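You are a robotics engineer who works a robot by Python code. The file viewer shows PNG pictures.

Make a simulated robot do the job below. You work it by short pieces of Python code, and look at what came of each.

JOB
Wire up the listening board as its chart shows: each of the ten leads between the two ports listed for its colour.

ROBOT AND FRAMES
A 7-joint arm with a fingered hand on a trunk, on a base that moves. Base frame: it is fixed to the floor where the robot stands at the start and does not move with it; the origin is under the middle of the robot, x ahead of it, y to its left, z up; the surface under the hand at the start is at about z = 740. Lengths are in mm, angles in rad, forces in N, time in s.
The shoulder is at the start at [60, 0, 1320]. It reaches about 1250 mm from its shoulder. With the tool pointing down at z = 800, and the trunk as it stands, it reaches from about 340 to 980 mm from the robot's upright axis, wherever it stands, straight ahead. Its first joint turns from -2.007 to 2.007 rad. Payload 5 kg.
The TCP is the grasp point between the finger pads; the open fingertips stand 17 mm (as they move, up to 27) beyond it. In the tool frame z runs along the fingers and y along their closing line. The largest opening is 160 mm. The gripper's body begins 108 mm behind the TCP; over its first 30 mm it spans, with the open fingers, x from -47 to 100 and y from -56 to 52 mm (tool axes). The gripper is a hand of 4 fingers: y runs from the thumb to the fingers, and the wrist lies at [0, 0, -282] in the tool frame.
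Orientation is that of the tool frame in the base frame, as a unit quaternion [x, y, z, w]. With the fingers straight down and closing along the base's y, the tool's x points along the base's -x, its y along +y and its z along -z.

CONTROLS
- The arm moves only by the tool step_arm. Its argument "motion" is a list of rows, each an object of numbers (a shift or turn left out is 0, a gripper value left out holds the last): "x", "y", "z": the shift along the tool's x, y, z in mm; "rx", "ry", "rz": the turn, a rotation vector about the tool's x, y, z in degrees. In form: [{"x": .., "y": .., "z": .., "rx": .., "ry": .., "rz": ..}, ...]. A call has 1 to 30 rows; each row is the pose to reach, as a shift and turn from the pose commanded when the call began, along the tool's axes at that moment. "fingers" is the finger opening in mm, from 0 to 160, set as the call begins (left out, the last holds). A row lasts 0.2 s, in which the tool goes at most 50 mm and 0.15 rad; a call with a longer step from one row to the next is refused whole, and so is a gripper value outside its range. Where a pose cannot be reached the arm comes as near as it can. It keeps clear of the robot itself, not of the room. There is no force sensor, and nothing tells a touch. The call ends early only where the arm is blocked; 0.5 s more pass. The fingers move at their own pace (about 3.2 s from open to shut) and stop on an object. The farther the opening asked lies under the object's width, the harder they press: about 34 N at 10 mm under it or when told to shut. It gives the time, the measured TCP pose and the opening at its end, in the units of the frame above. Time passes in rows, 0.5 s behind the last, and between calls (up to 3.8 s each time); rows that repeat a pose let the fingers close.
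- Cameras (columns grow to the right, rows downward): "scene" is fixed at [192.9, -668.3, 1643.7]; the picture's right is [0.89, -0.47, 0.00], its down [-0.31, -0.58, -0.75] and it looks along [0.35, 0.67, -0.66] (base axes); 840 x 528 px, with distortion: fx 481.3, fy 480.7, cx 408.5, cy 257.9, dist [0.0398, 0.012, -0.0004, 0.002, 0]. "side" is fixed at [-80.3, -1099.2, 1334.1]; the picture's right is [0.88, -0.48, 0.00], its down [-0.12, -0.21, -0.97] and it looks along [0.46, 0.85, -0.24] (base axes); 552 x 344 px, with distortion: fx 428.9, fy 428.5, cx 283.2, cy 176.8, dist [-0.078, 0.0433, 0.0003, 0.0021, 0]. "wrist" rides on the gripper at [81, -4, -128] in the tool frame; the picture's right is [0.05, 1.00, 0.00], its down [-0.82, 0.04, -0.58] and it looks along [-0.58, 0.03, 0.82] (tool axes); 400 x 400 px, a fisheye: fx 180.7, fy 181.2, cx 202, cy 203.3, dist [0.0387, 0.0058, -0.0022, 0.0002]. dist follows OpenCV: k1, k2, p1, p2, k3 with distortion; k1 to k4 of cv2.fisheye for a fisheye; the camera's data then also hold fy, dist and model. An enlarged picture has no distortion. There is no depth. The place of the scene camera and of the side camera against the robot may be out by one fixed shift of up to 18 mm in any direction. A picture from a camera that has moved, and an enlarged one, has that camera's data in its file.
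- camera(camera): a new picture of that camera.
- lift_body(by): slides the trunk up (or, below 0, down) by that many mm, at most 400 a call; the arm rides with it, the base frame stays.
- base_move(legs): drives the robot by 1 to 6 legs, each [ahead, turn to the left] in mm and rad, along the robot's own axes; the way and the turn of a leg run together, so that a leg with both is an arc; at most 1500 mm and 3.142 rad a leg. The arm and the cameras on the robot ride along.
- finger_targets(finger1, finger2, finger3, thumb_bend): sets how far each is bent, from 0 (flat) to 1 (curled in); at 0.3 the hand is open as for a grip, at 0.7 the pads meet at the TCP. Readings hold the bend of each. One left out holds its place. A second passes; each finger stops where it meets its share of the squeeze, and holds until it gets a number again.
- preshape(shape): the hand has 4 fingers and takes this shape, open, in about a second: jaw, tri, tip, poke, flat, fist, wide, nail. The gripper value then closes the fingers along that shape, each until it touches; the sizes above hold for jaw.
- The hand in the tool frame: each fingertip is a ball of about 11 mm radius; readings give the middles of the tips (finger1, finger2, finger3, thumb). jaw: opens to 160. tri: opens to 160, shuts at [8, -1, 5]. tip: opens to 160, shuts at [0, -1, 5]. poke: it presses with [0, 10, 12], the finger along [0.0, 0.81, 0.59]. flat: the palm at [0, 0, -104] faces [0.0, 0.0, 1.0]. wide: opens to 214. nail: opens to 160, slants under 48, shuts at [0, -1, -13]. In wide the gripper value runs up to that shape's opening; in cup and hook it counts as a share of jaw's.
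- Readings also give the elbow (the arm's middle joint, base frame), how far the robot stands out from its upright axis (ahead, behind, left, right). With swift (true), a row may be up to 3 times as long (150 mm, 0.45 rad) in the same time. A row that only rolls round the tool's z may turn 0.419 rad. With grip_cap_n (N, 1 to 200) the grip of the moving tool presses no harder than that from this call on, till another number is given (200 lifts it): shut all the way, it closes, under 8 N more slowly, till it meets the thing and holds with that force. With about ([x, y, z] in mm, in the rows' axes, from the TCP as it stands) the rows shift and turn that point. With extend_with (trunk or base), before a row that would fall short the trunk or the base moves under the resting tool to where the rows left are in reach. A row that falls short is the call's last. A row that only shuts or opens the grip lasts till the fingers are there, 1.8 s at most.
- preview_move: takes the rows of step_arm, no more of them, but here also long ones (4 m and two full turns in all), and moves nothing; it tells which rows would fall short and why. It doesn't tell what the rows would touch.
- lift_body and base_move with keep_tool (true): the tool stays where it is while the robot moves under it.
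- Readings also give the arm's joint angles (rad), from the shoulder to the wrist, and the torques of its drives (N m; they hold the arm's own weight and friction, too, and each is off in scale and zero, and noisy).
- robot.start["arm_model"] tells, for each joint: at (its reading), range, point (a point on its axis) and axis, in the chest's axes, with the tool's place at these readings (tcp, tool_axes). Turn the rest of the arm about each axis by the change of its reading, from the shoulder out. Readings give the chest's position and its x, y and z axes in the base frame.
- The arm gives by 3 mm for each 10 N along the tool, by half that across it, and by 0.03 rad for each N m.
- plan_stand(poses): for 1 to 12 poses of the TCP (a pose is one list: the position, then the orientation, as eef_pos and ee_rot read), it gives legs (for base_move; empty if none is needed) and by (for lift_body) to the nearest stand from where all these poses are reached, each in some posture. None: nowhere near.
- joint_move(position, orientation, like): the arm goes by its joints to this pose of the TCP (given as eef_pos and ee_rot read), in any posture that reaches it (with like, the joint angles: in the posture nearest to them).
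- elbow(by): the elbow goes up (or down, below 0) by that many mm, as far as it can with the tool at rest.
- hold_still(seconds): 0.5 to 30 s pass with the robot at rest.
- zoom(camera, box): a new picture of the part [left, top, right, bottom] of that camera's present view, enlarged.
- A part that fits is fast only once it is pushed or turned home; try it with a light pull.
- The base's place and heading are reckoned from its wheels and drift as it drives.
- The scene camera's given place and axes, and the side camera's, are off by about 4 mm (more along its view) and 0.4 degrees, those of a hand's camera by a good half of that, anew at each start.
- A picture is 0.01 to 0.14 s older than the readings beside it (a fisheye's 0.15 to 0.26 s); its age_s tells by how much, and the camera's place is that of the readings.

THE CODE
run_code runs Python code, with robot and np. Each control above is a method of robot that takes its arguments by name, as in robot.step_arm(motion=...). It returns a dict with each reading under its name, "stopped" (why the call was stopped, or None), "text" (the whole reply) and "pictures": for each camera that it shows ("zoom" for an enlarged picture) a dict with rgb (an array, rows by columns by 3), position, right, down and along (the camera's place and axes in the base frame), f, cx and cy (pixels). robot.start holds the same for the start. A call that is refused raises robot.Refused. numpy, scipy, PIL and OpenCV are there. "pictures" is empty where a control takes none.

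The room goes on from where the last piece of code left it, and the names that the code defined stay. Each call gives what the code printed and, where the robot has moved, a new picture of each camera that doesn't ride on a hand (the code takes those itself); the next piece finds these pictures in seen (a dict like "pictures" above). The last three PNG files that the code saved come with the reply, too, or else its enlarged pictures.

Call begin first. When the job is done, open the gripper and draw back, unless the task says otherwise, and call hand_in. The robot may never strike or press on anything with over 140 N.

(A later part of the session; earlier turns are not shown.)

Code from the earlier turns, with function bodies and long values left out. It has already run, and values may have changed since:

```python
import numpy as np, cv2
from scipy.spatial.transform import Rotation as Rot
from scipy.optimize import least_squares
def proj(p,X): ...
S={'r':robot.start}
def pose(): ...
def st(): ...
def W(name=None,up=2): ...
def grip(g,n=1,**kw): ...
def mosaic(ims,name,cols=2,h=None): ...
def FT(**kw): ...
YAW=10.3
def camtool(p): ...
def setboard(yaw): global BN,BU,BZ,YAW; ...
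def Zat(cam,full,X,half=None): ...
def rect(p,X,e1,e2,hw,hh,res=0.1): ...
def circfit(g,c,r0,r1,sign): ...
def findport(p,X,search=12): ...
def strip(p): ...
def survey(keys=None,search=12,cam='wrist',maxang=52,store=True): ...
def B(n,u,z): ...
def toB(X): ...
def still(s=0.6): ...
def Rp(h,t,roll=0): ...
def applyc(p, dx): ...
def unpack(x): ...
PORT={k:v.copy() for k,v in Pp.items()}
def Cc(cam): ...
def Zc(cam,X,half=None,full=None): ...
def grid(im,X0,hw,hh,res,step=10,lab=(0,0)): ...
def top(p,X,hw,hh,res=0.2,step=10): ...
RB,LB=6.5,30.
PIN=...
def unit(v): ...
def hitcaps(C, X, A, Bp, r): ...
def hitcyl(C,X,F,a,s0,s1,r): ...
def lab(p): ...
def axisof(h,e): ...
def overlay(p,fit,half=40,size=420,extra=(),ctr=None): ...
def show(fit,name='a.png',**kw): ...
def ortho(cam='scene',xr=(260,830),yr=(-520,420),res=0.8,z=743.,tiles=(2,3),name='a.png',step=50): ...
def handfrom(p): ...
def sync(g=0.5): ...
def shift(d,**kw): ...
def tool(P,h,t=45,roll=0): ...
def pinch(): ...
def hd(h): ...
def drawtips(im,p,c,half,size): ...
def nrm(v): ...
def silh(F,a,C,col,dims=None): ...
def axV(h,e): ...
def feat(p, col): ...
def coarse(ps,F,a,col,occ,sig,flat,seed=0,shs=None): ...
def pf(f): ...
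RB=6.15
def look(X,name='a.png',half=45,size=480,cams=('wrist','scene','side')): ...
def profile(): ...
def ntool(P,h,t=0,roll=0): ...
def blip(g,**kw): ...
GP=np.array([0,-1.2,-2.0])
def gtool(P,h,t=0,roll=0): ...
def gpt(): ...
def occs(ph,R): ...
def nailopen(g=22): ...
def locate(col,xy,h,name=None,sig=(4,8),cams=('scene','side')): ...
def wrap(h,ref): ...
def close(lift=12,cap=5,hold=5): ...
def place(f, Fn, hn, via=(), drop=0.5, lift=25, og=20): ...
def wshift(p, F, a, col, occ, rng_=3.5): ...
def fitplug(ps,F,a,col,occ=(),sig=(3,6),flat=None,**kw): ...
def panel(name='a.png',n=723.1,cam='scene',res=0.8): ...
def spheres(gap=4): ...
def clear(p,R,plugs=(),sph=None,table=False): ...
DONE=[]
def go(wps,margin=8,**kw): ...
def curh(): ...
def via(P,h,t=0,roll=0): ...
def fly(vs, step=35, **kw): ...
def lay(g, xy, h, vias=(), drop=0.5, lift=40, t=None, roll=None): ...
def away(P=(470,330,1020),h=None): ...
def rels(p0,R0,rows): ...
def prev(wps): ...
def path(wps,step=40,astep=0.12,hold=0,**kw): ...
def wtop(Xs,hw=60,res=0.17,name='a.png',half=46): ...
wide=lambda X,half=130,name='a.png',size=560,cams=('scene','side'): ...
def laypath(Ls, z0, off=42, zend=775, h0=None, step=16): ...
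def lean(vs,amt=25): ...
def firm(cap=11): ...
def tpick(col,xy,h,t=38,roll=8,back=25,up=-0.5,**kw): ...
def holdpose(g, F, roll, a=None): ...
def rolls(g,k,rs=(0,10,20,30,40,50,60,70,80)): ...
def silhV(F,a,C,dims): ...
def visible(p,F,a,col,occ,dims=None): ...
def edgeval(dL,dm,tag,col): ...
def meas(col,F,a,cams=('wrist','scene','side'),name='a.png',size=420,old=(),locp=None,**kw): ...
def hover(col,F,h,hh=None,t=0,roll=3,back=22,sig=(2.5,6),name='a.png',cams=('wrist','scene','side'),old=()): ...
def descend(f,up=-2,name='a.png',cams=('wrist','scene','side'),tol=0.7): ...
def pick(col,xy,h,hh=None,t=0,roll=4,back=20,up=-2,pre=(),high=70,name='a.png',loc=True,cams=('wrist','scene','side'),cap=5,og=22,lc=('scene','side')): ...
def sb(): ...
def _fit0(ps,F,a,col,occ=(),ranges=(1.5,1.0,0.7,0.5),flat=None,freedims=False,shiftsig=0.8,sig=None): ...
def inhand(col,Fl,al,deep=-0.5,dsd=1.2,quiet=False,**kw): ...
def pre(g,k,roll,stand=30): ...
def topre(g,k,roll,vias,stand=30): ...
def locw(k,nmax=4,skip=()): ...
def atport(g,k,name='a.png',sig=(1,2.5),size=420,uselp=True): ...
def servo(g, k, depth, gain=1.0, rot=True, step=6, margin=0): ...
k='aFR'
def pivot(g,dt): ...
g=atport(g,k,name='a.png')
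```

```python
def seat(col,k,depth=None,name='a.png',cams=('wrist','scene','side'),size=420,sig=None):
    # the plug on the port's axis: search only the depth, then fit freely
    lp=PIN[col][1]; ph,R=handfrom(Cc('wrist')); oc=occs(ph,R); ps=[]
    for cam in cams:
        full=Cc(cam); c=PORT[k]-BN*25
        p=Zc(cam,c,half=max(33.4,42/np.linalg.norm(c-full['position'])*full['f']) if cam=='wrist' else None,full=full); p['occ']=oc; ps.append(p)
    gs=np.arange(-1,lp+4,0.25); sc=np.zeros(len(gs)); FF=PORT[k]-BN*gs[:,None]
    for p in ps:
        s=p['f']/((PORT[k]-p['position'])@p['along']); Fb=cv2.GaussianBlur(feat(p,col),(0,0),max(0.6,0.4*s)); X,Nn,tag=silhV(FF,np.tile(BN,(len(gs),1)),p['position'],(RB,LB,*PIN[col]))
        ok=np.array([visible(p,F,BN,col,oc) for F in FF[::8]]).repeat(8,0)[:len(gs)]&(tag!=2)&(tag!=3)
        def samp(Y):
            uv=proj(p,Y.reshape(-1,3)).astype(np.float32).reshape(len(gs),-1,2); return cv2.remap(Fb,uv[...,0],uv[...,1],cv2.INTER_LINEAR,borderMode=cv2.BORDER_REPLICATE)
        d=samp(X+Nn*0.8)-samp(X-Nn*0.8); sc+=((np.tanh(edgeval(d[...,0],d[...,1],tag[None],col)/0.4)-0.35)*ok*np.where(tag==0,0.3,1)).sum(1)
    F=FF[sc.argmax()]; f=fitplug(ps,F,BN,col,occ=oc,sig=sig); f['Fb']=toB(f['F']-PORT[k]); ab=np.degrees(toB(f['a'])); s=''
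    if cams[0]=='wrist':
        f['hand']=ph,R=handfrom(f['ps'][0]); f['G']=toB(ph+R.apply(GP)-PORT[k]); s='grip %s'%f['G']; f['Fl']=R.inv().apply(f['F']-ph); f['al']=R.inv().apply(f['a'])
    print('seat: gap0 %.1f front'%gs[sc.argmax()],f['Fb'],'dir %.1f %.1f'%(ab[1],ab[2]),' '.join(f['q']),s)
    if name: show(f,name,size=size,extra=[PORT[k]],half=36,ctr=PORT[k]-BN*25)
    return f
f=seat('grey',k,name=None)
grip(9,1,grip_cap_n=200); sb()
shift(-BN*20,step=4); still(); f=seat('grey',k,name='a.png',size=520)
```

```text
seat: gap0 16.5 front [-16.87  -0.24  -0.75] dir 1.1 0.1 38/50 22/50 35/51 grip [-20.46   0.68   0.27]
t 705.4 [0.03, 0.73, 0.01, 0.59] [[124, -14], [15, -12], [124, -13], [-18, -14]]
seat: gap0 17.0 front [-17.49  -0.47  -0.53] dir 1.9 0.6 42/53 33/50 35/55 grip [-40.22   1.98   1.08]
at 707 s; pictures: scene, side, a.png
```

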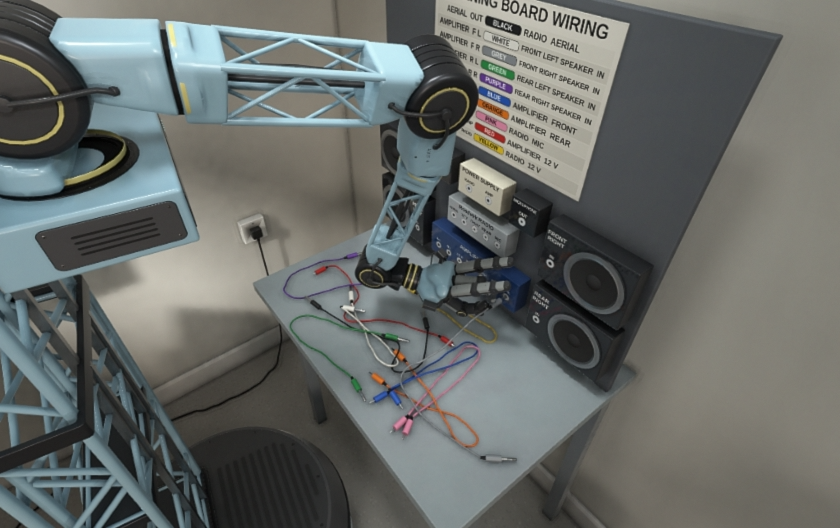

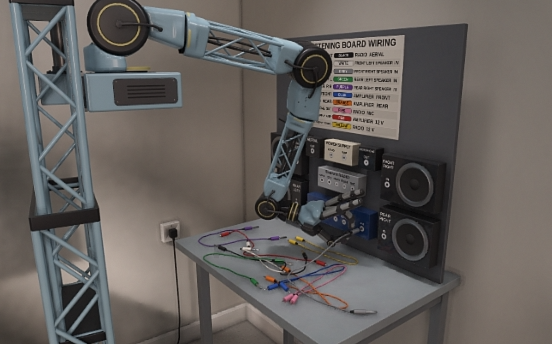

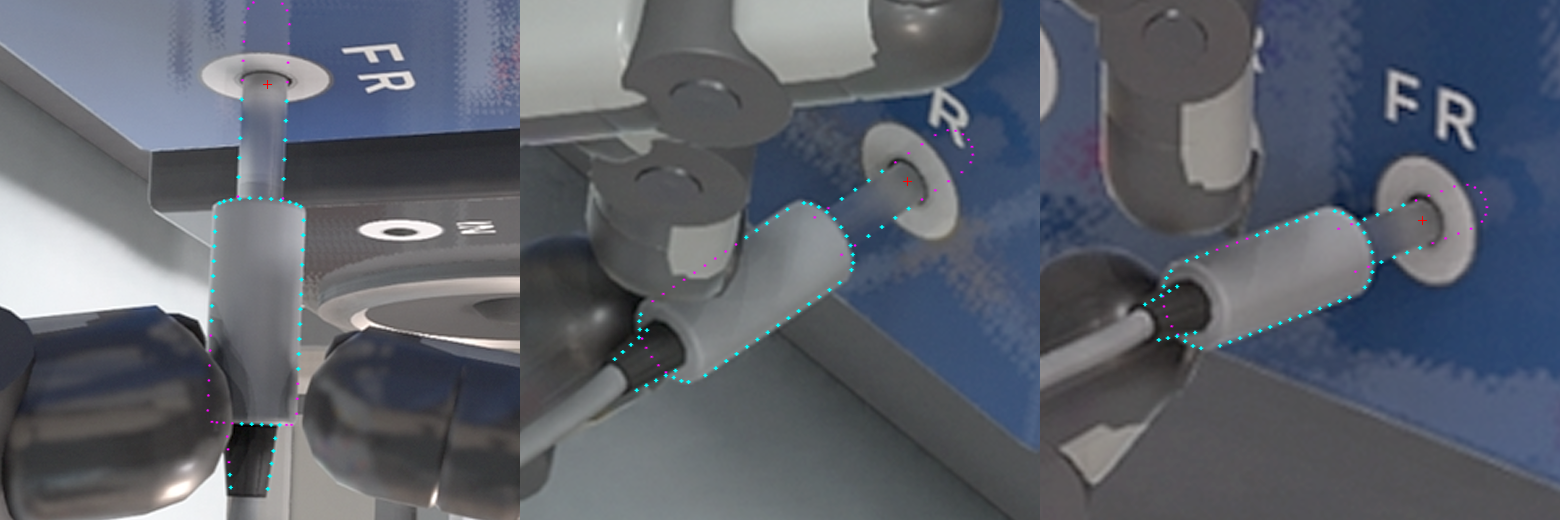

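```python
def togrip(f,back,deep=0,step=4):
    # move the grip point onto the seated plug's axis, 'back' behind its front
    ph,R=f['hand']; up=R.apply([0,1,0]); up=unit(np.cross(up,f['a'])); up*=np.sign(up@R.apply([0,0,-1]))
    T=f['F']-f['a']*back-up*deep-R.apply([0,-0.4,0]); d=T-(ph+R.apply(GP)); shift(d,step=step); still()
togrip(f,36); f=seat('grey',k,name=None)
grip(0,2,grip_cap_n=15); FT(finger1=0,finger3=0); sb(); f=seat('grey',k,name='b.png'); n0=toB(f['hand'][0]-S['cmd'][0])[0]
for i in range(3):
    shift(BN*4,step=2); still(); f=seat('grey',k,name='a.png'); print('lag',toB(f['hand'][0]-S['cmd'][0])[0]-n0,S['r']['joint torques'])
    if f['Fb'][0]-f['G'][0]<27: break
```

```text
seat: gap0 17.2 front [-17.84  -0.48  -0.63] dir 1.5 1.2 47/60 31/42 36/56 grip [-54.22  -2.78  -1.26]
t 711.2 [0.0, 0.74, 0.0, 0.85] [[124, -15], [9, -12], [127, -17], [-13, -13]]
seat: gap0 17.5 front [-17.7   -0.63  -0.44] dir 2.4 0.5 39/50 26/43 30/52 grip [-54.4   -2.37  -1.39]
seat: gap0 14.8 front [-15.06  -0.21  -0.42] dir 2.8 0.0 35/48 19/40 29/50 grip [-51.55  -2.44  -1.2 ]
lag -1.1431032058649053 [-0.81, -41.28, 2.35, -0.74, -1.12, -2.35, 0.13]
seat: gap0 10.8 front [-11.3    0.17  -0.47] dir 2.8 0.6 35/46 20/38 32/48 grip [-47.67  -2.    -1.53]
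lag -1.2616209621378134 [-1.57, -42.63, 3.55, -0.91, -1.62, -2.41, 0.16]
seat: gap0 10.0 front [-10.13  -0.25  -0.3 ] dir 2.3 0.8 35/43 22/34 31/44 grip [-46.21  -2.75  -1.71]
lag -3.8001279944988986 [-1.14, -44.77, 4.68, -3.98, -2.66, -2.31, 0.22]
at 716 s; pictures: scene, side, b.png, a.png
```

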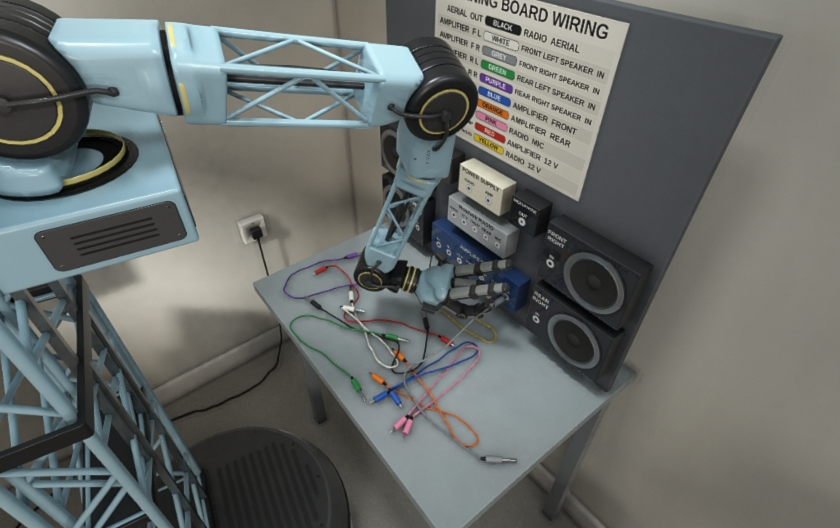

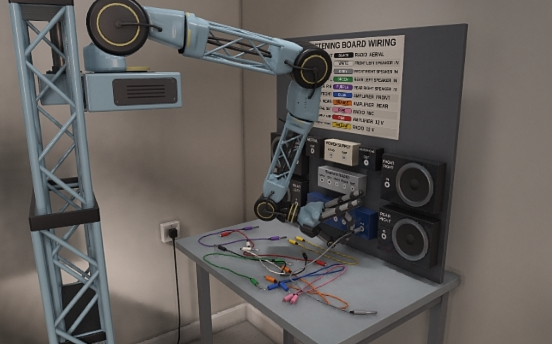

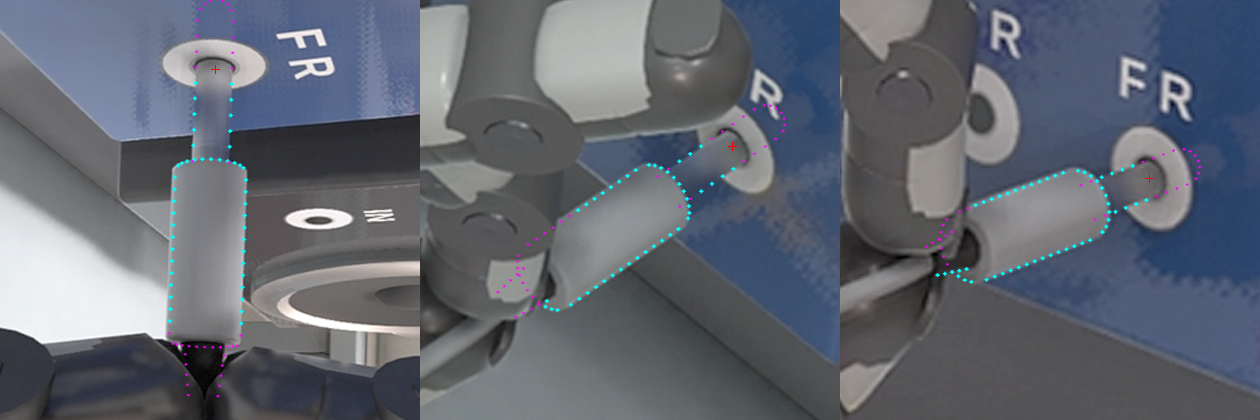

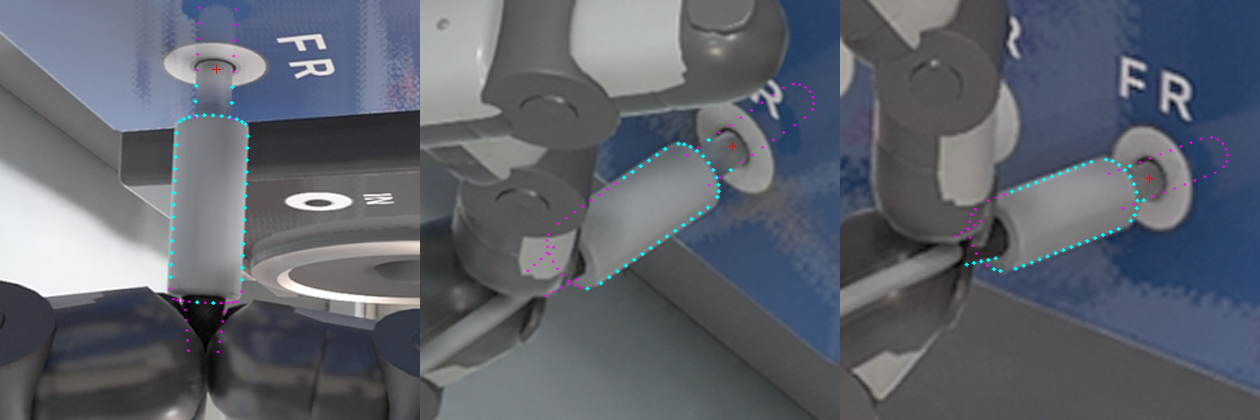

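```python
def pushstep(col,k,f,dn,name=None,gain=0.9):
    G=f['G']; ab=toB(f['a']); back=f['Fb'][0]-G[0]
    e=toB(f['F']-f['a']*back-PORT[k])       # where the plug's own axis is at the grip
    shift(BN*dn-gain*(BU*e[1]+BZ*e[2]),step=2); still(); f=seat(col,k,name=name); f['lag']=toB(f['hand'][0]-S['cmd'][0])[0]-n0; print('  lag %.1f'%f['lag'],S['r']['joint torques'][1:6]); return f
f=pushstep('grey',k,f,0)
for i in range(3):
    f=pushstep('grey',k,f,3,name='a.png',gain=0.6)
    if f['lag']<-6: break
```

```text
seat: gap0 9.5 front [-9.64  0.21  0.06] dir 2.8 0.0 33/44 23/35 31/46 grip [-46.01  -1.71  -0.59]
  lag -3.6 [-44.62, 4.01, -3.16, -2.31, -2.58]
seat: gap0 4.8 front [-4.51 -0.29  0.4 ] dir 0.1 1.3 31/45 16/40 28/46 grip [-43.12  -0.22  -0.69]
  lag -3.7 [-44.02, 4.96, -2.44, -2.45, -2.28]
seat: gap0 1.0 front [-1.19  0.72  0.28] dir 1.3 0.2 35/47 18/37 29/46 grip [-38.01   0.23  -0.25]
  lag -1.6 [-45.35, 4.8, -3.3, -2.42, -2.56]
seat: gap0 1.5 front [-1.36 -0.04 -0.14] dir -0.4 -0.2 30/42 22/38 20/44 grip [-40.17  -0.23  -0.8 ]
  lag -6.8 [-44.27, 5.43, -2.41, -2.49, -2.35]
at 721 s; pictures: scene, side, a.png
```

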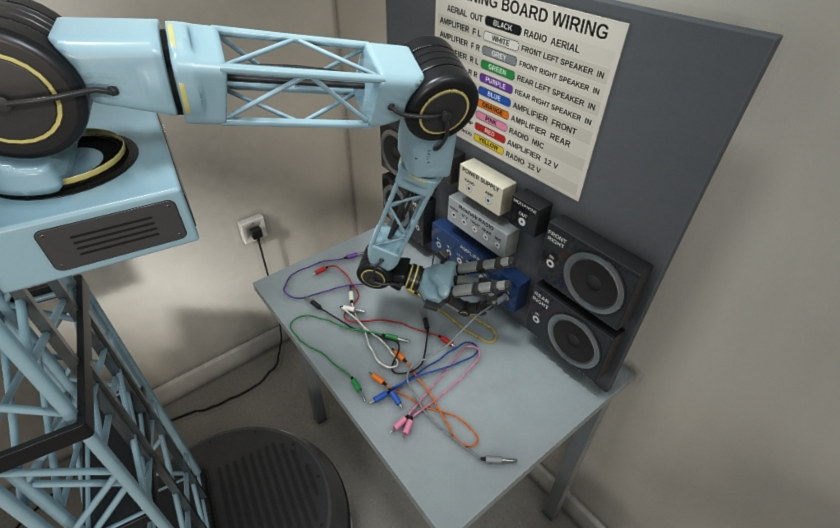

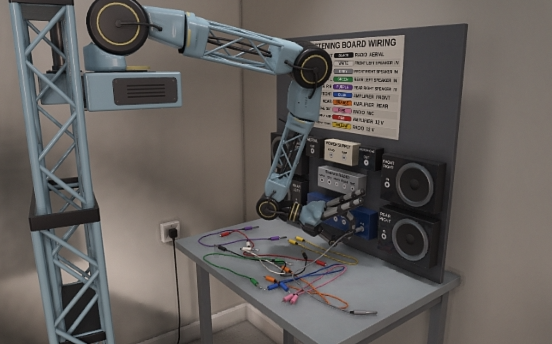

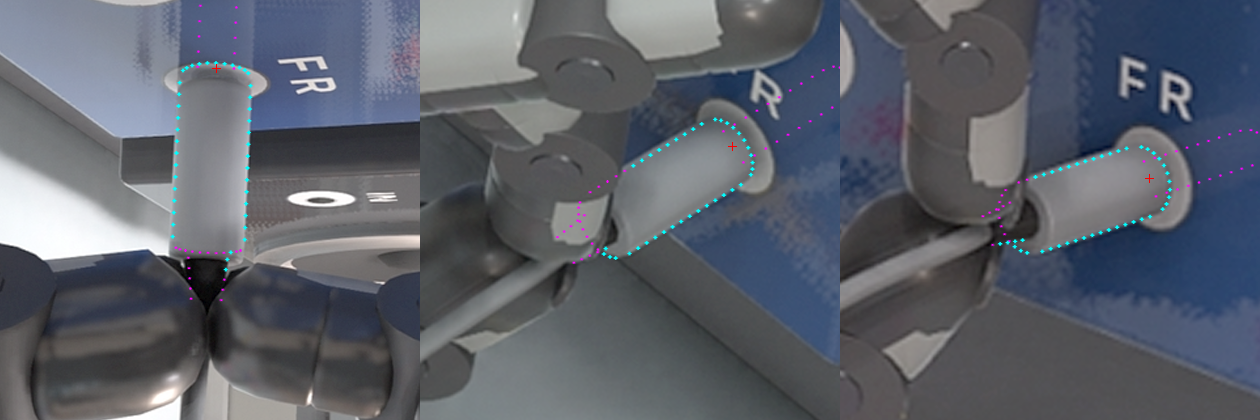

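```python
import inspect
f=seat('grey','aFR',name=None); print('lag',toB(f['hand'][0]-S['cmd'][0]),n0)
shift(-BN*3,step=2); still(); f=seat('grey','aFR',name='a.png',size=520); print('lag',toB(f['hand'][0]-S['cmd'][0]),S['r']['joint torques'])
look(PORT['aFR']-BN*8,'b.png',half=22,size=520)
```

```text
seat: gap0 1.2 front [-0.72 -0.26  0.11] dir -1.0 0.6 23/36 21/36 23/45 grip [-39.87  -0.05  -0.76]
lag [-6.11 -0.73  0.61] 0.3519740629280674
seat: gap0 1.5 front [-0.06  0.49  0.01] dir 2.0 0.9 30/39 15/29 20/34 grip [-38.79  -0.91  -1.16]
lag [-2.03 -1.58  0.22] [-0.84, -41.52, 3.46, -1.78, -1.24, -2.26, 0.06]
at 722 s; pictures: scene, side, a.png, b.png
```

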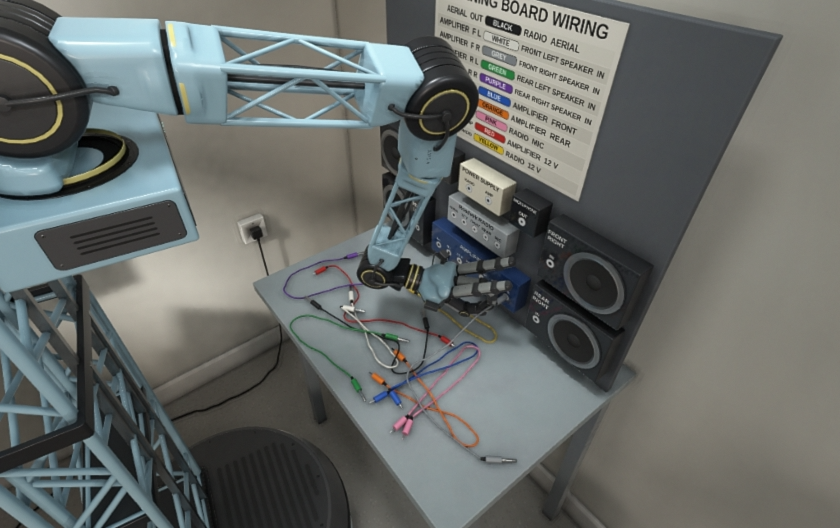

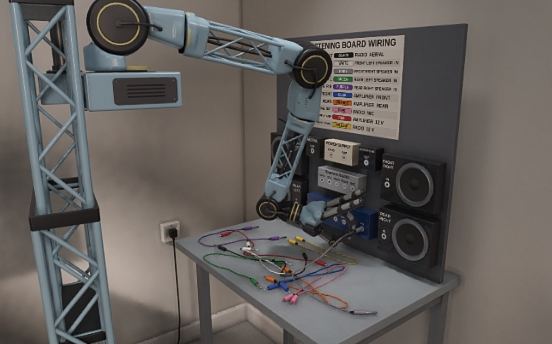

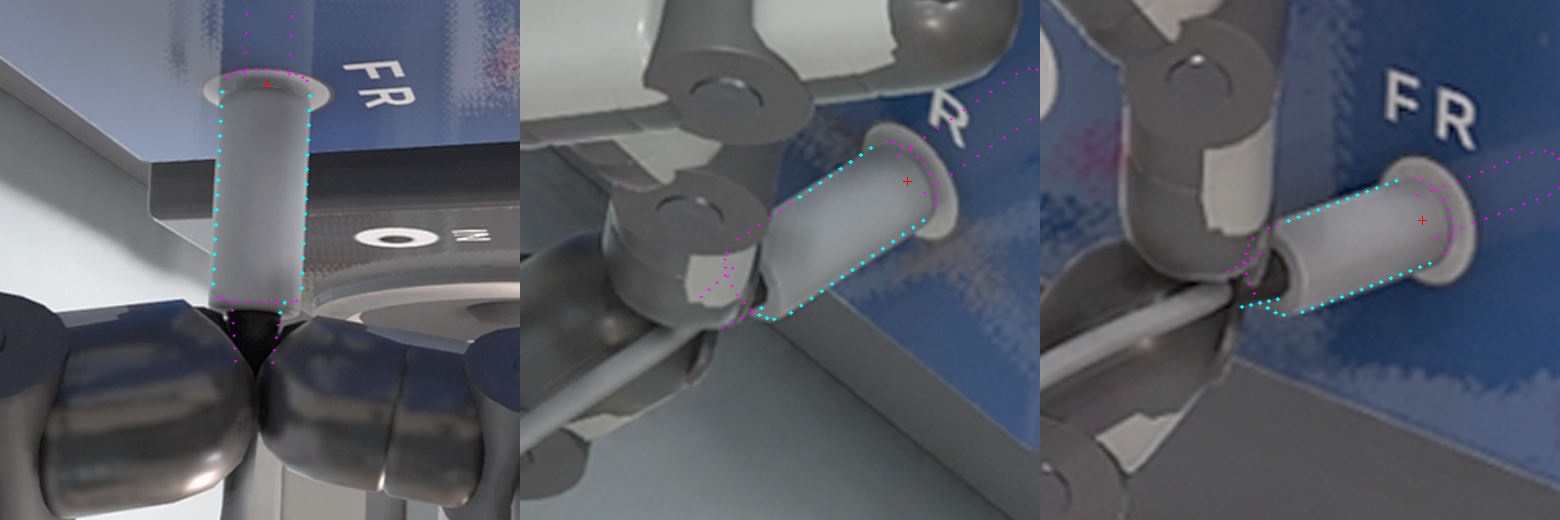

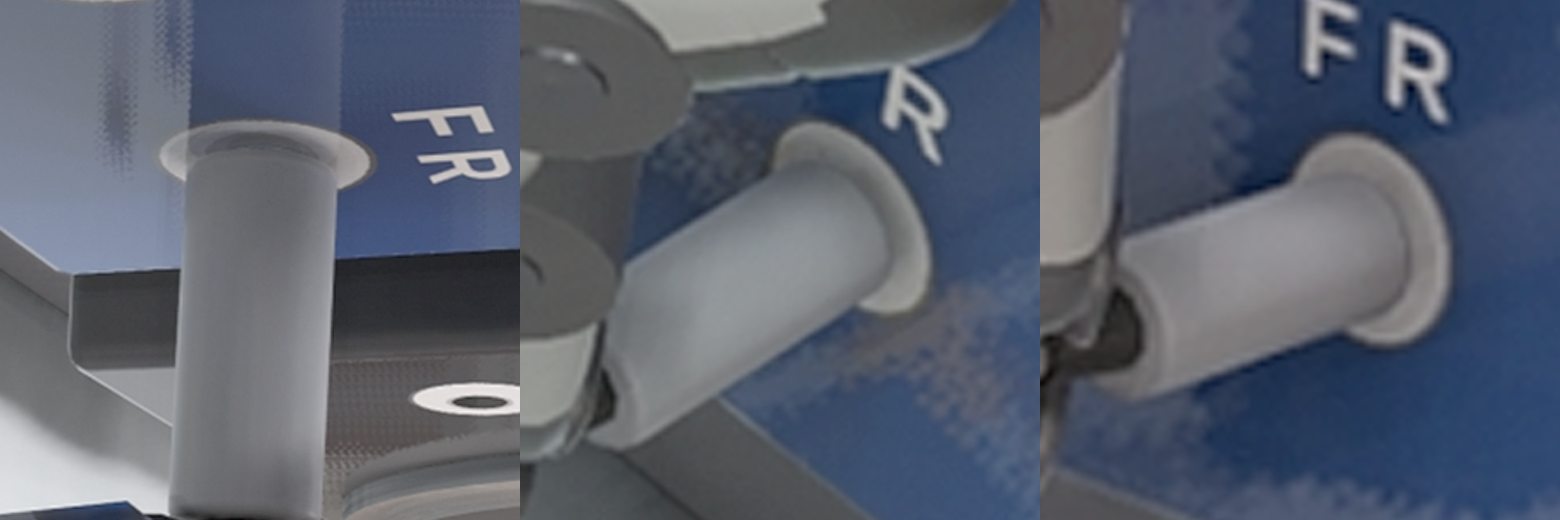

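```python
def lagE():
    p,R=S['cmd']; pe,Re=pose(); ph,Rh_=handfrom(Cc('wrist')); return toB(pe-p),toB(ph-p),np.degrees(toB((Re*R.inv()).as_rotvec())),np.degrees(toB((Rh_*R.inv()).as_rotvec()))
def strip(k,cam='side',L=48,W=12,res=0.1,full=None):
    # the plane through the port's axis that faces the camera, rectified: columns = mm out of the panel
    p=Zc(cam,PORT[k]-BN*20,full=full); v=unit(np.cross(BN,PORT[k]-p['position'])); v*=np.sign(v[2])
    s=np.arange(-10,L,res); w=np.arange(W,-W,-res); X=PORT[k]-BN*s[None,:,None]+v*w[:,None,None]
    uv=proj(p,X.reshape(-1,3)).reshape(len(w),len(s),2).astype(np.float32); im=cv2.remap(p['rgb'],uv[...,0],uv[...,1],cv2.INTER_CUBIC)
    im=(255*(im/255.)**0.7).astype(np.uint8)
    for x in range(0,L,5): cv2.line(im,(int((x+10)/res),0),(int((x+10)/res),14 if x%10 else 28),(255,255,0),1)
    return im
np.set_printoptions(precision=1,suppress=True)
ims=[]
def rec():
    print(*lagE(),S['r']['joint torques'],S['r']['bend'],np.array(S['r']['fingertips'])[[1,3]].ravel()); ims.extend([strip('aFR','side'),strip('aFR','scene')])
rec()
grip(0,2,grip_cap_n=28); FT(finger1=0,finger3=0); still(); rec()
for i in range(3):
    shift(BN*3,step=2); still(); rec()
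mosaic(ims,'a.png',2)
```

```text
[ 0.7 -0.4  1.1] [-0.3 -0.8  0.6] [-0.  -0.2 -0.1] [ 0.  -0.1 -0.1] [-0.84, -41.52, 3.46, -1.78, -1.24, -2.26, 0.06] [0.0, 0.74, 0.0, 0.85] [  0.3  10.  -11.    0.2 -12.9 -13.1]
[ 0.5 -0.4  1.1] [-0.6 -0.8  0.6] [ 0.1 -0.2 -0. ] [ 0.  -0.1 -0. ] [-0.27, -42.06, 3.78, -1.34, -1.36, -2.14, 0.17] [0.06, 0.74, 0.0, 0.85] [  0.3  10.  -11.    0.2 -12.9 -13.1]
[-1.4  0.4  1.7] [-2.6  0.3  1.2] [-0.  -0.1 -0.1] [ 0.1  0.1 -0.1] [-2.11, -43.92, 4.88, -2.53, -2.13, -2.51, 0.27] [0.06, 0.74, 0.0, 0.85] [  0.3  10.  -11.    0.2 -12.9 -13.1]
[-4.3  0.6  1.7] [-5.2  0.2  0.2] [-0.   0.1 -0.3] [-0.1  0.1 -0.2] [-4.66, -47.15, 6.07, -4.46, -3.98, -2.43, 0.23] [0.06, 0.74, 0.0, 0.85] [  0.3  10.  -11.    0.2 -12.9 -13.1]
[-7.1  0.5  1.1] [-7.8 -0.6 -0. ] [-0.   0.1 -0.3] [-0.   0.1 -0.2] [-6.18, -49.84, 7.77, -8.04, -5.3, -1.88, 0.19] [0.06, 0.74, 0.0, 0.85] [  0.3  10.  -11.   -0.7 -13.2 -13.1]
at 728 s; pictures: scene, side, a.png
```

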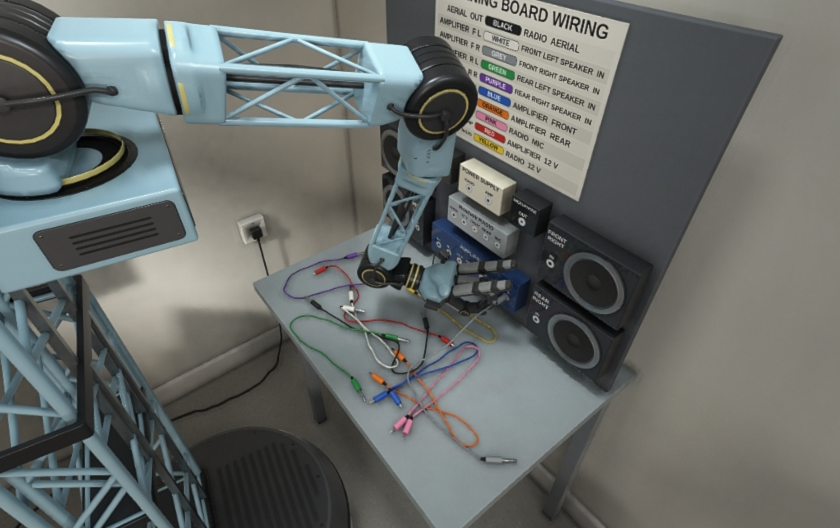

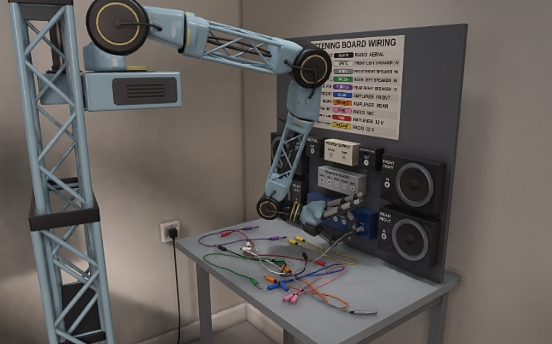

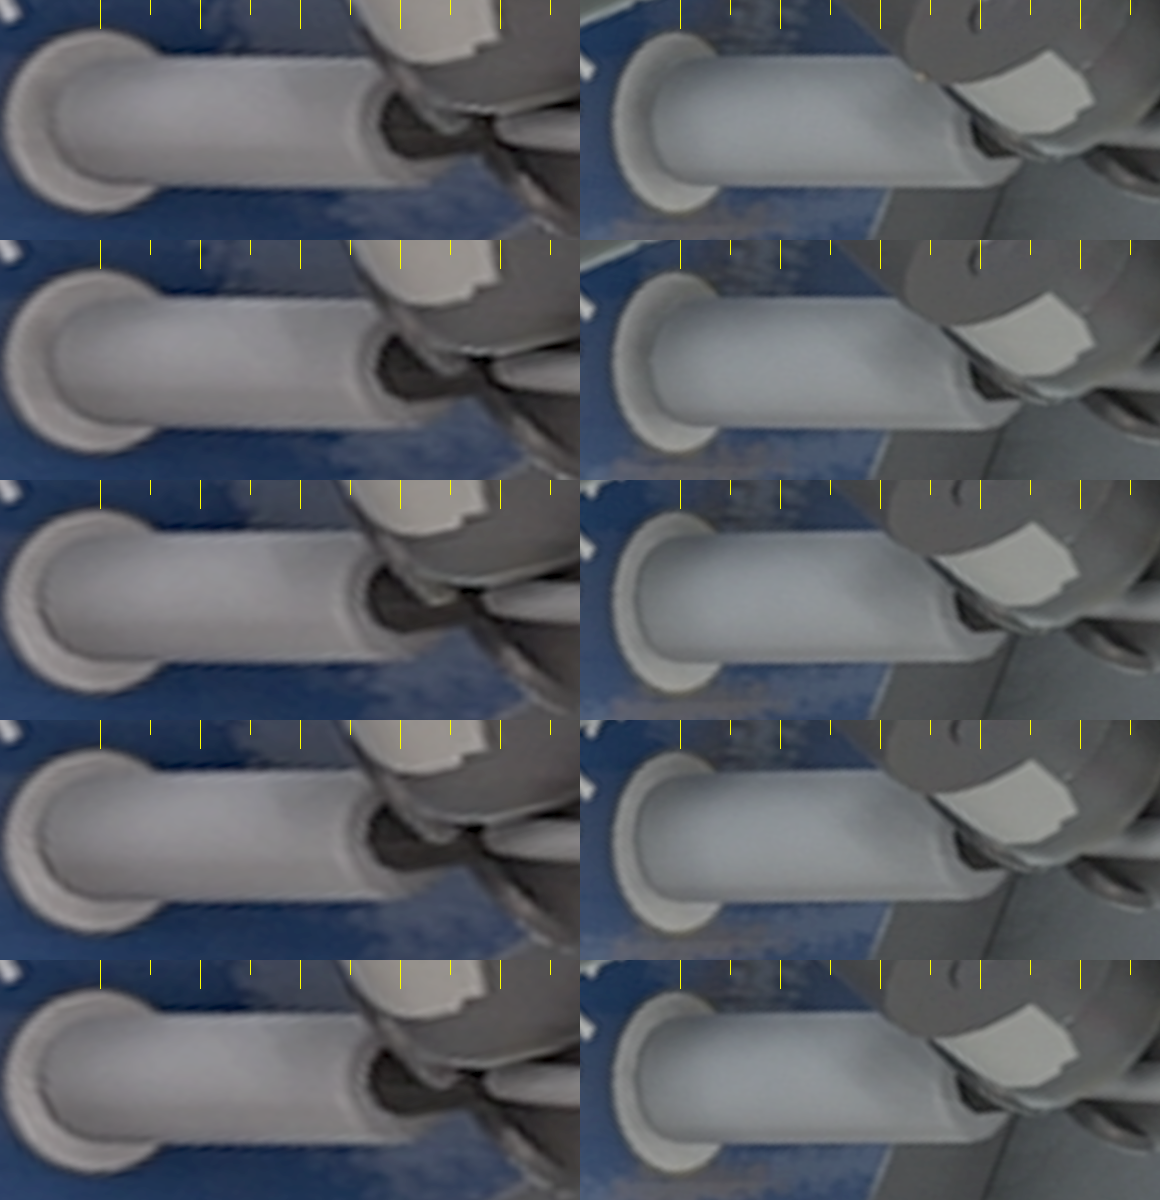

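```python
ims=[]
shift(-BN*5,step=2); still(); rec()
grip(0,2,grip_cap_n=3); FT(finger1=0,finger3=0); still(); rec()
grip(12,1,grip_cap_n=200); still(); rec(); print(S['r']['shape'],S['r']['fingertips'])
mosaic(ims,'a.png',2)
```

```text
[-2.2  0.4  1.4] [-2.1 -0.   0.4] [ 0.1  0.1 -0.2] [-0.  -0.1 -0.1] [-3.4, -45.35, 3.96, -2.93, -2.6, -2.41, 0.14] [0.05, 0.74, 0.0, 0.85] [  0.3  10.  -11.   -0.7 -13.2 -13.1]
[-1.  -0.4  1.8] [-2.1 -1.3  0.4] [-0.   0.1 -0.3] [ 0.  -0.1 -0.2] [-2.28, -44.14, 4.41, -1.66, -2.17, -2.37, 0.35] [0.07, 0.74, 0.06, 0.85] [  0.3  10.  -11.    0.2 -12.8 -14.3]
[ 0.6 -0.5  1.9] [ 1.1 -0.4  0.4] [-0.  -0.1 -0.1] [-0.1 -0.3 -0.1] [-1.3, -38.82, 3.62, 0.89, -0.28, -1.92, 0.08] [0.02, 0.72, 0.01, 0.57] [ -0.3  17.6 -12.1  -0.2 -19.1 -13.4]
nail [[30.1, 122.9, -13.4], [-0.3, 17.6, -12.1], [-30.0, 125.3, -14.3], [-0.2, -19.1, -13.4]]
at 734 s; pictures: scene, side, a.png
```

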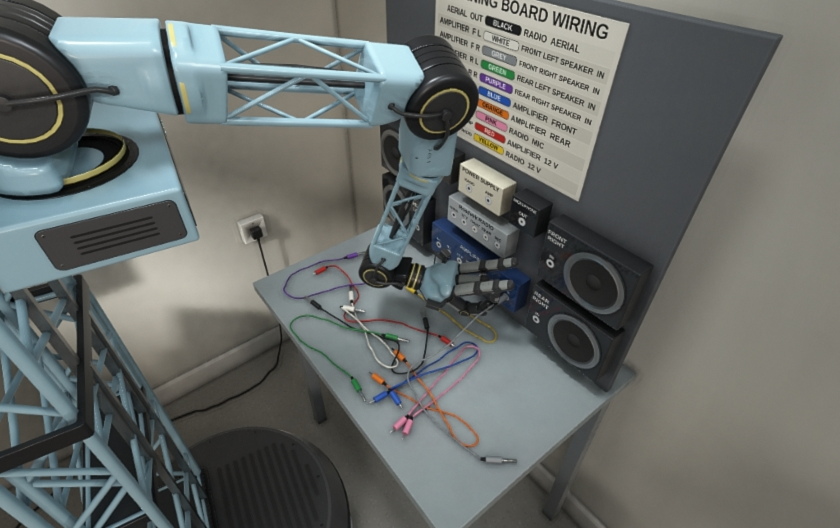

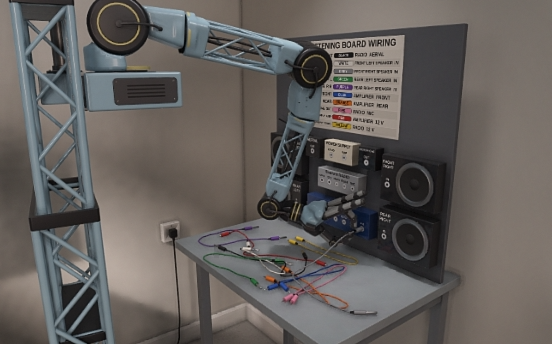

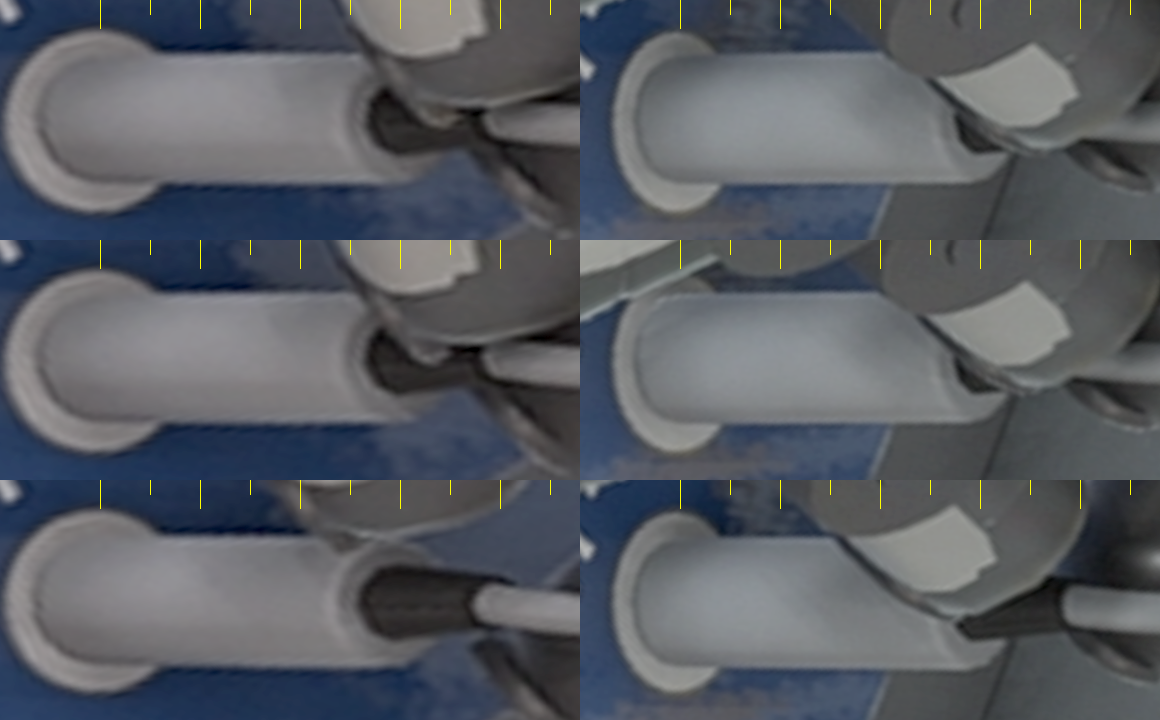

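```python
DONE.append('aFR')
def leave(d=45,og=18):
    grip(og,1,grip_cap_n=200); FT(finger1=0,finger3=0); p,R=S['cmd']; z=R.apply([0,0,1]); v=-z+BN*(z@BN); v=unit(v)
    shift(unit(v-0.35*BN)*18,step=6); shift(unit(v-1.0*BN)*d,step=12)
leave()
print(gpt(),S['tr'],curh())
f=seat('grey','aFR',cams=('scene','side'),name=None)
p=gpt(); fly([via(p+[-60,20,90],YAW,25,50),via((480,200,1000),0,0,0)],step=30); still(); sync(1)
f=seat('grey','aFR',cams=('scene','side'),name=None)
mosaic([strip('aFR','side'),strip('aFR','scene')],'b.png',2)
ortho(name='a.png')
```

```text
[669.4 -43.8 858. ] (np.float64(31.402758670766364), 70) 10.435833417276328
seat: gap0 -1.0 front [ 0.2  0.7 -0.9] dir 1.7 -2.0 25/44 23/44 
seat: gap0 -1.0 front [0.1 0.2 0.1] dir 0.9 -0.3 24/44 21/44
at 742 s; pictures: scene, side, b.png, a.png
```

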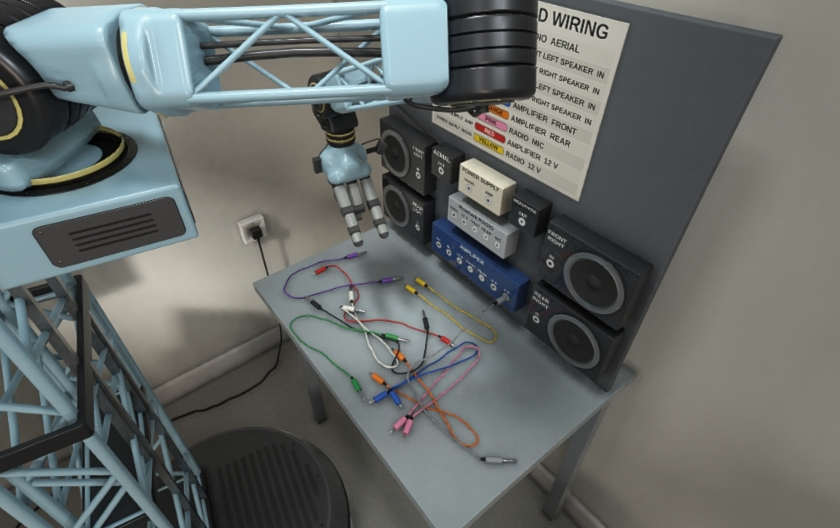

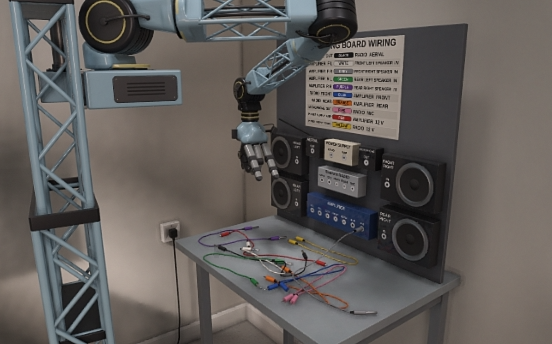

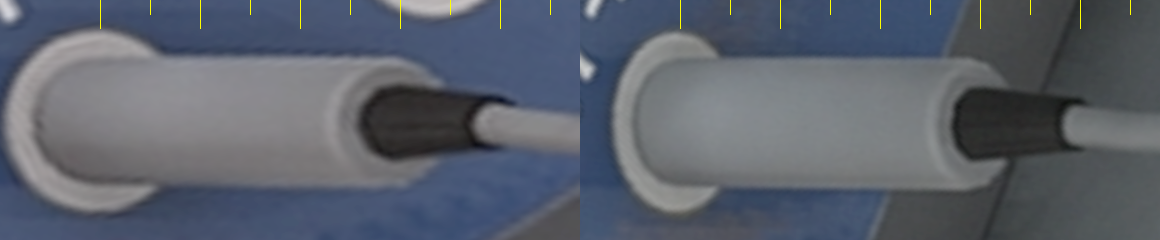

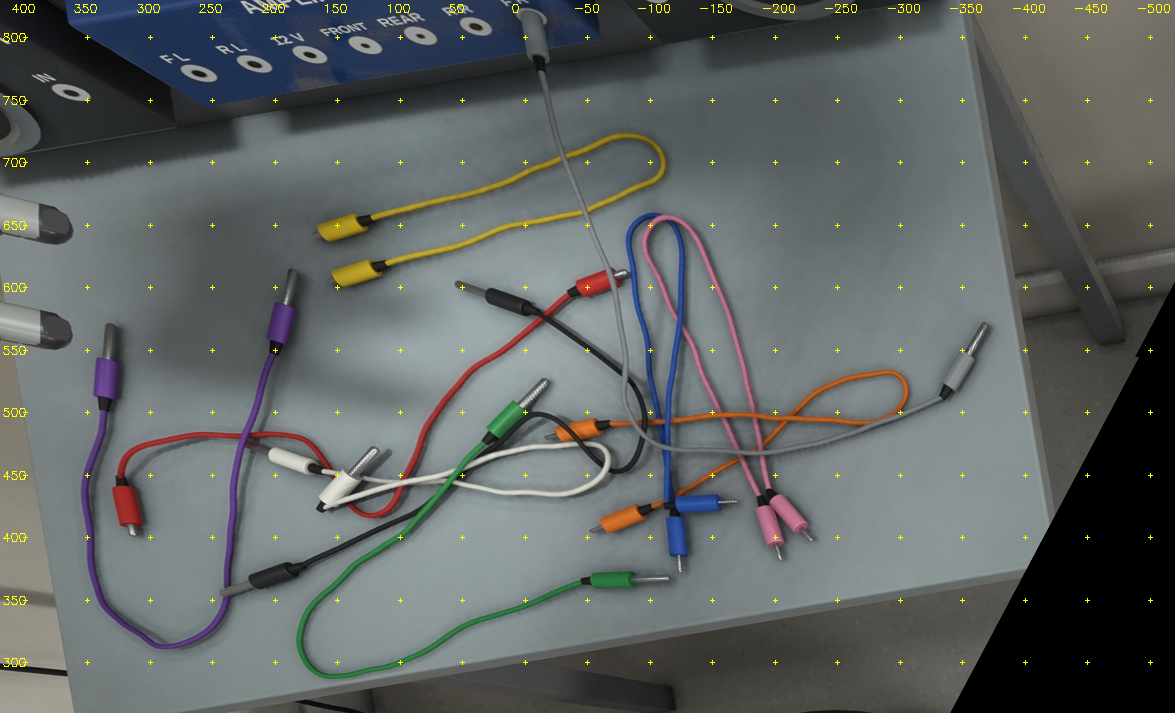

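```python
g=tpick('purple',(588,189),-10,back=25,pre=[via((540,200,900),-10,38,8)])
print(g['txt']); rolls(g,'RRs')
```

```text
purple F [584.8 189.1 746.1] h -13.4 e 0.0 q ['55/82', '53/79'] sh [] sd [0.1 0.2 0.1 0.5 0.2]
purple F [584.8 189.1 746.1] h -13.2 e 0.0 q ['73/82', '60/83', '54/79'] sh [ 0.2 -1.  -0.1] sd [0.1 0.2 0.1 0.2 0.2]
descend  [1.3 0.4 0.1] 79/85 [-0.5  0.2  1.2] 84/85 [-0.3  0.7  1.1] 84/85
t 754.3 [0.07, 0.74, 0.12, 0.58] [[117, -8], [10, -11], [111, -2], [-18, -14]]
inhand: back 25.3 deep -0.3 lat -0.8 tilt 43.8 yaw 0.5 q 53/56 33/37 16/19 F [584.5 188.9 754. ]
t 757.4 [0.0, 0.74, 0.0, 0.58] [[126, -16], [10, -11], [126, -14], [-17, -14]]
inhand: back 25.3 deep -0.3 lat -0.7 tilt 44.1 yaw 0.7 q 54/56 36/40 18/21 F [584.4 188.7 754. ]
back 25.3 deep -0.3 lat -0.7 tilt 44.1 yaw 0.7 q 54/56 36/40 18/21
0: 1.5 f1 | 1.5 f1 | vis [14, 1]
10: 1.5 f1 | 1.5 f1 | vis [4, 11]
20: 1.5 f1 | 1.5 f1 | vis [5, 13]
30: 1.5 f1 | 1.5 f1 | vis [12, 26]
40: 5.4 thumb | 6.9 f1 | vis [21, 54]
50: 1.5 f1 | 1.5 f1 | vis [21, 60]
60: 1.5 f1 | 1.5 f1 | vis [13, 61]
70: 1.5 f1 | 1.5 f1 | vis [34, 63]
80: 1.5 f1 | 1.5 f1 | vis [63, 64]
at 758 s; pictures: scene, side, a.png
```

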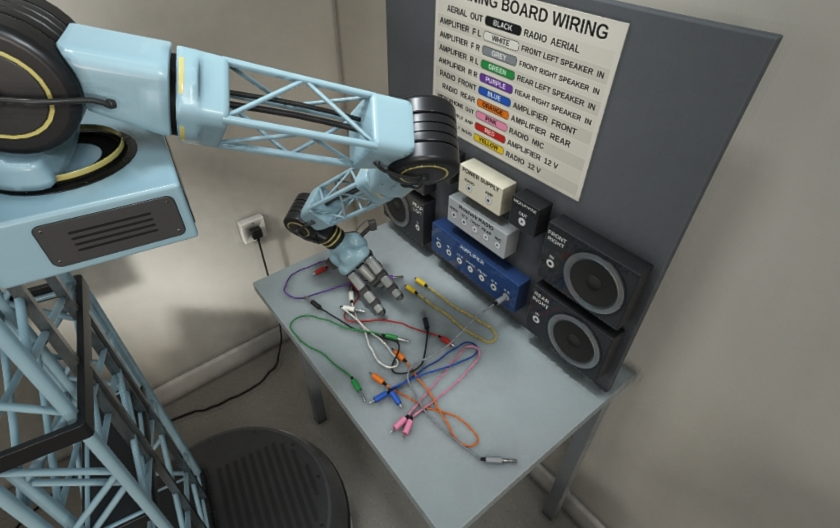

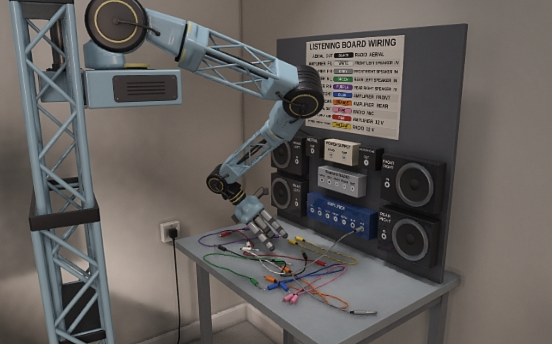

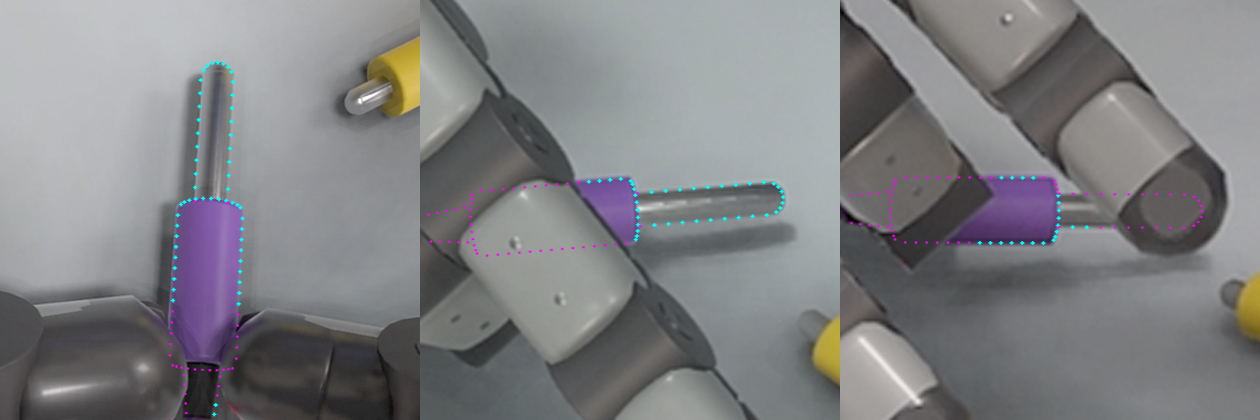

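```python
h=curh()
fly([via((530,215,900),h,38,8),via((500,270,1100),h,38,8),via((520,310,1270),h,38,8),via((540,310,1385),h,38,8)],step=25); still(1.5)
g=inhand('purple',g['Fl'],g['al'],sig=(1.5,5),name='a.png',cams=('wrist',))
rolls(g,'RRs',(25,30,33,36,39,42,45))
```

```text
inhand: back 25.3 deep -0.5 lat -0.5 tilt 37.9 yaw -1.3 q 25/46 F [ 568.2  305.8 1385. ]
25: 2.8 f1 | 2.8 f1 | vis [8, 23]
30: 2.8 thumb | 2.8 f1 | vis [12, 36]
33: 1.1 thumb | 2.9 f1 | vis [16, 44]
36: 0.1 thumb | 4.2 f1 | vis [21, 52]
39: -0.1 thumb | 6.6 f1 | vis [21, 56]
42: -0.5 thumb | 6.6 f1 | vis [21, 59]
45: -0.3 thumb | 4.5 f1 | vis [21, 61]
at 767 s; pictures: scene, side, a.png
```

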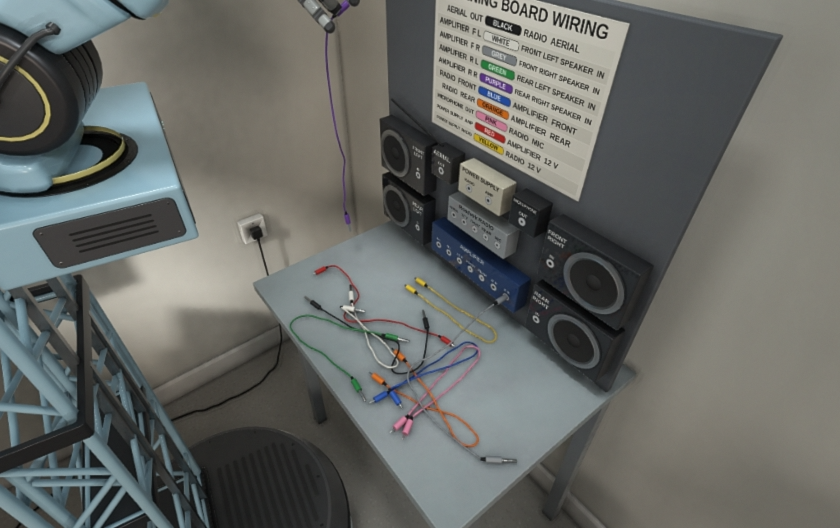

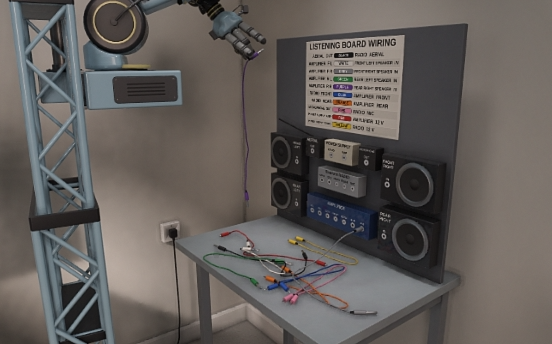

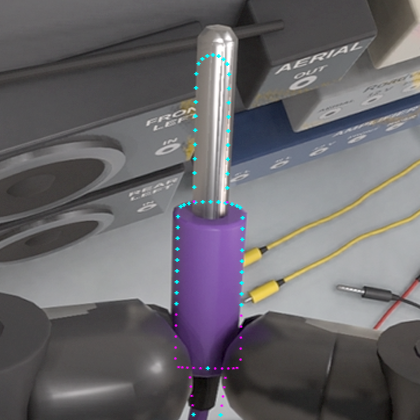

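```python
h=curh()
fly([via((540,250,1410),h,30,8),via((540,0,1410),0,20,8),via((570,-230,1410),0,20,8),via((700,-290,1400),0,20,8)],step=25); still(3)
print(S['r']['joint angles'],S['r']['elbow'])
wide((680,-290,860),half=110)
```

```text
[1.335, 1.41, 1.88, 1.874, 1.517, -1.587, -1.04] [216.7, -470.2, 1539.8]
at 779 s; pictures: scene, side, a.png
```

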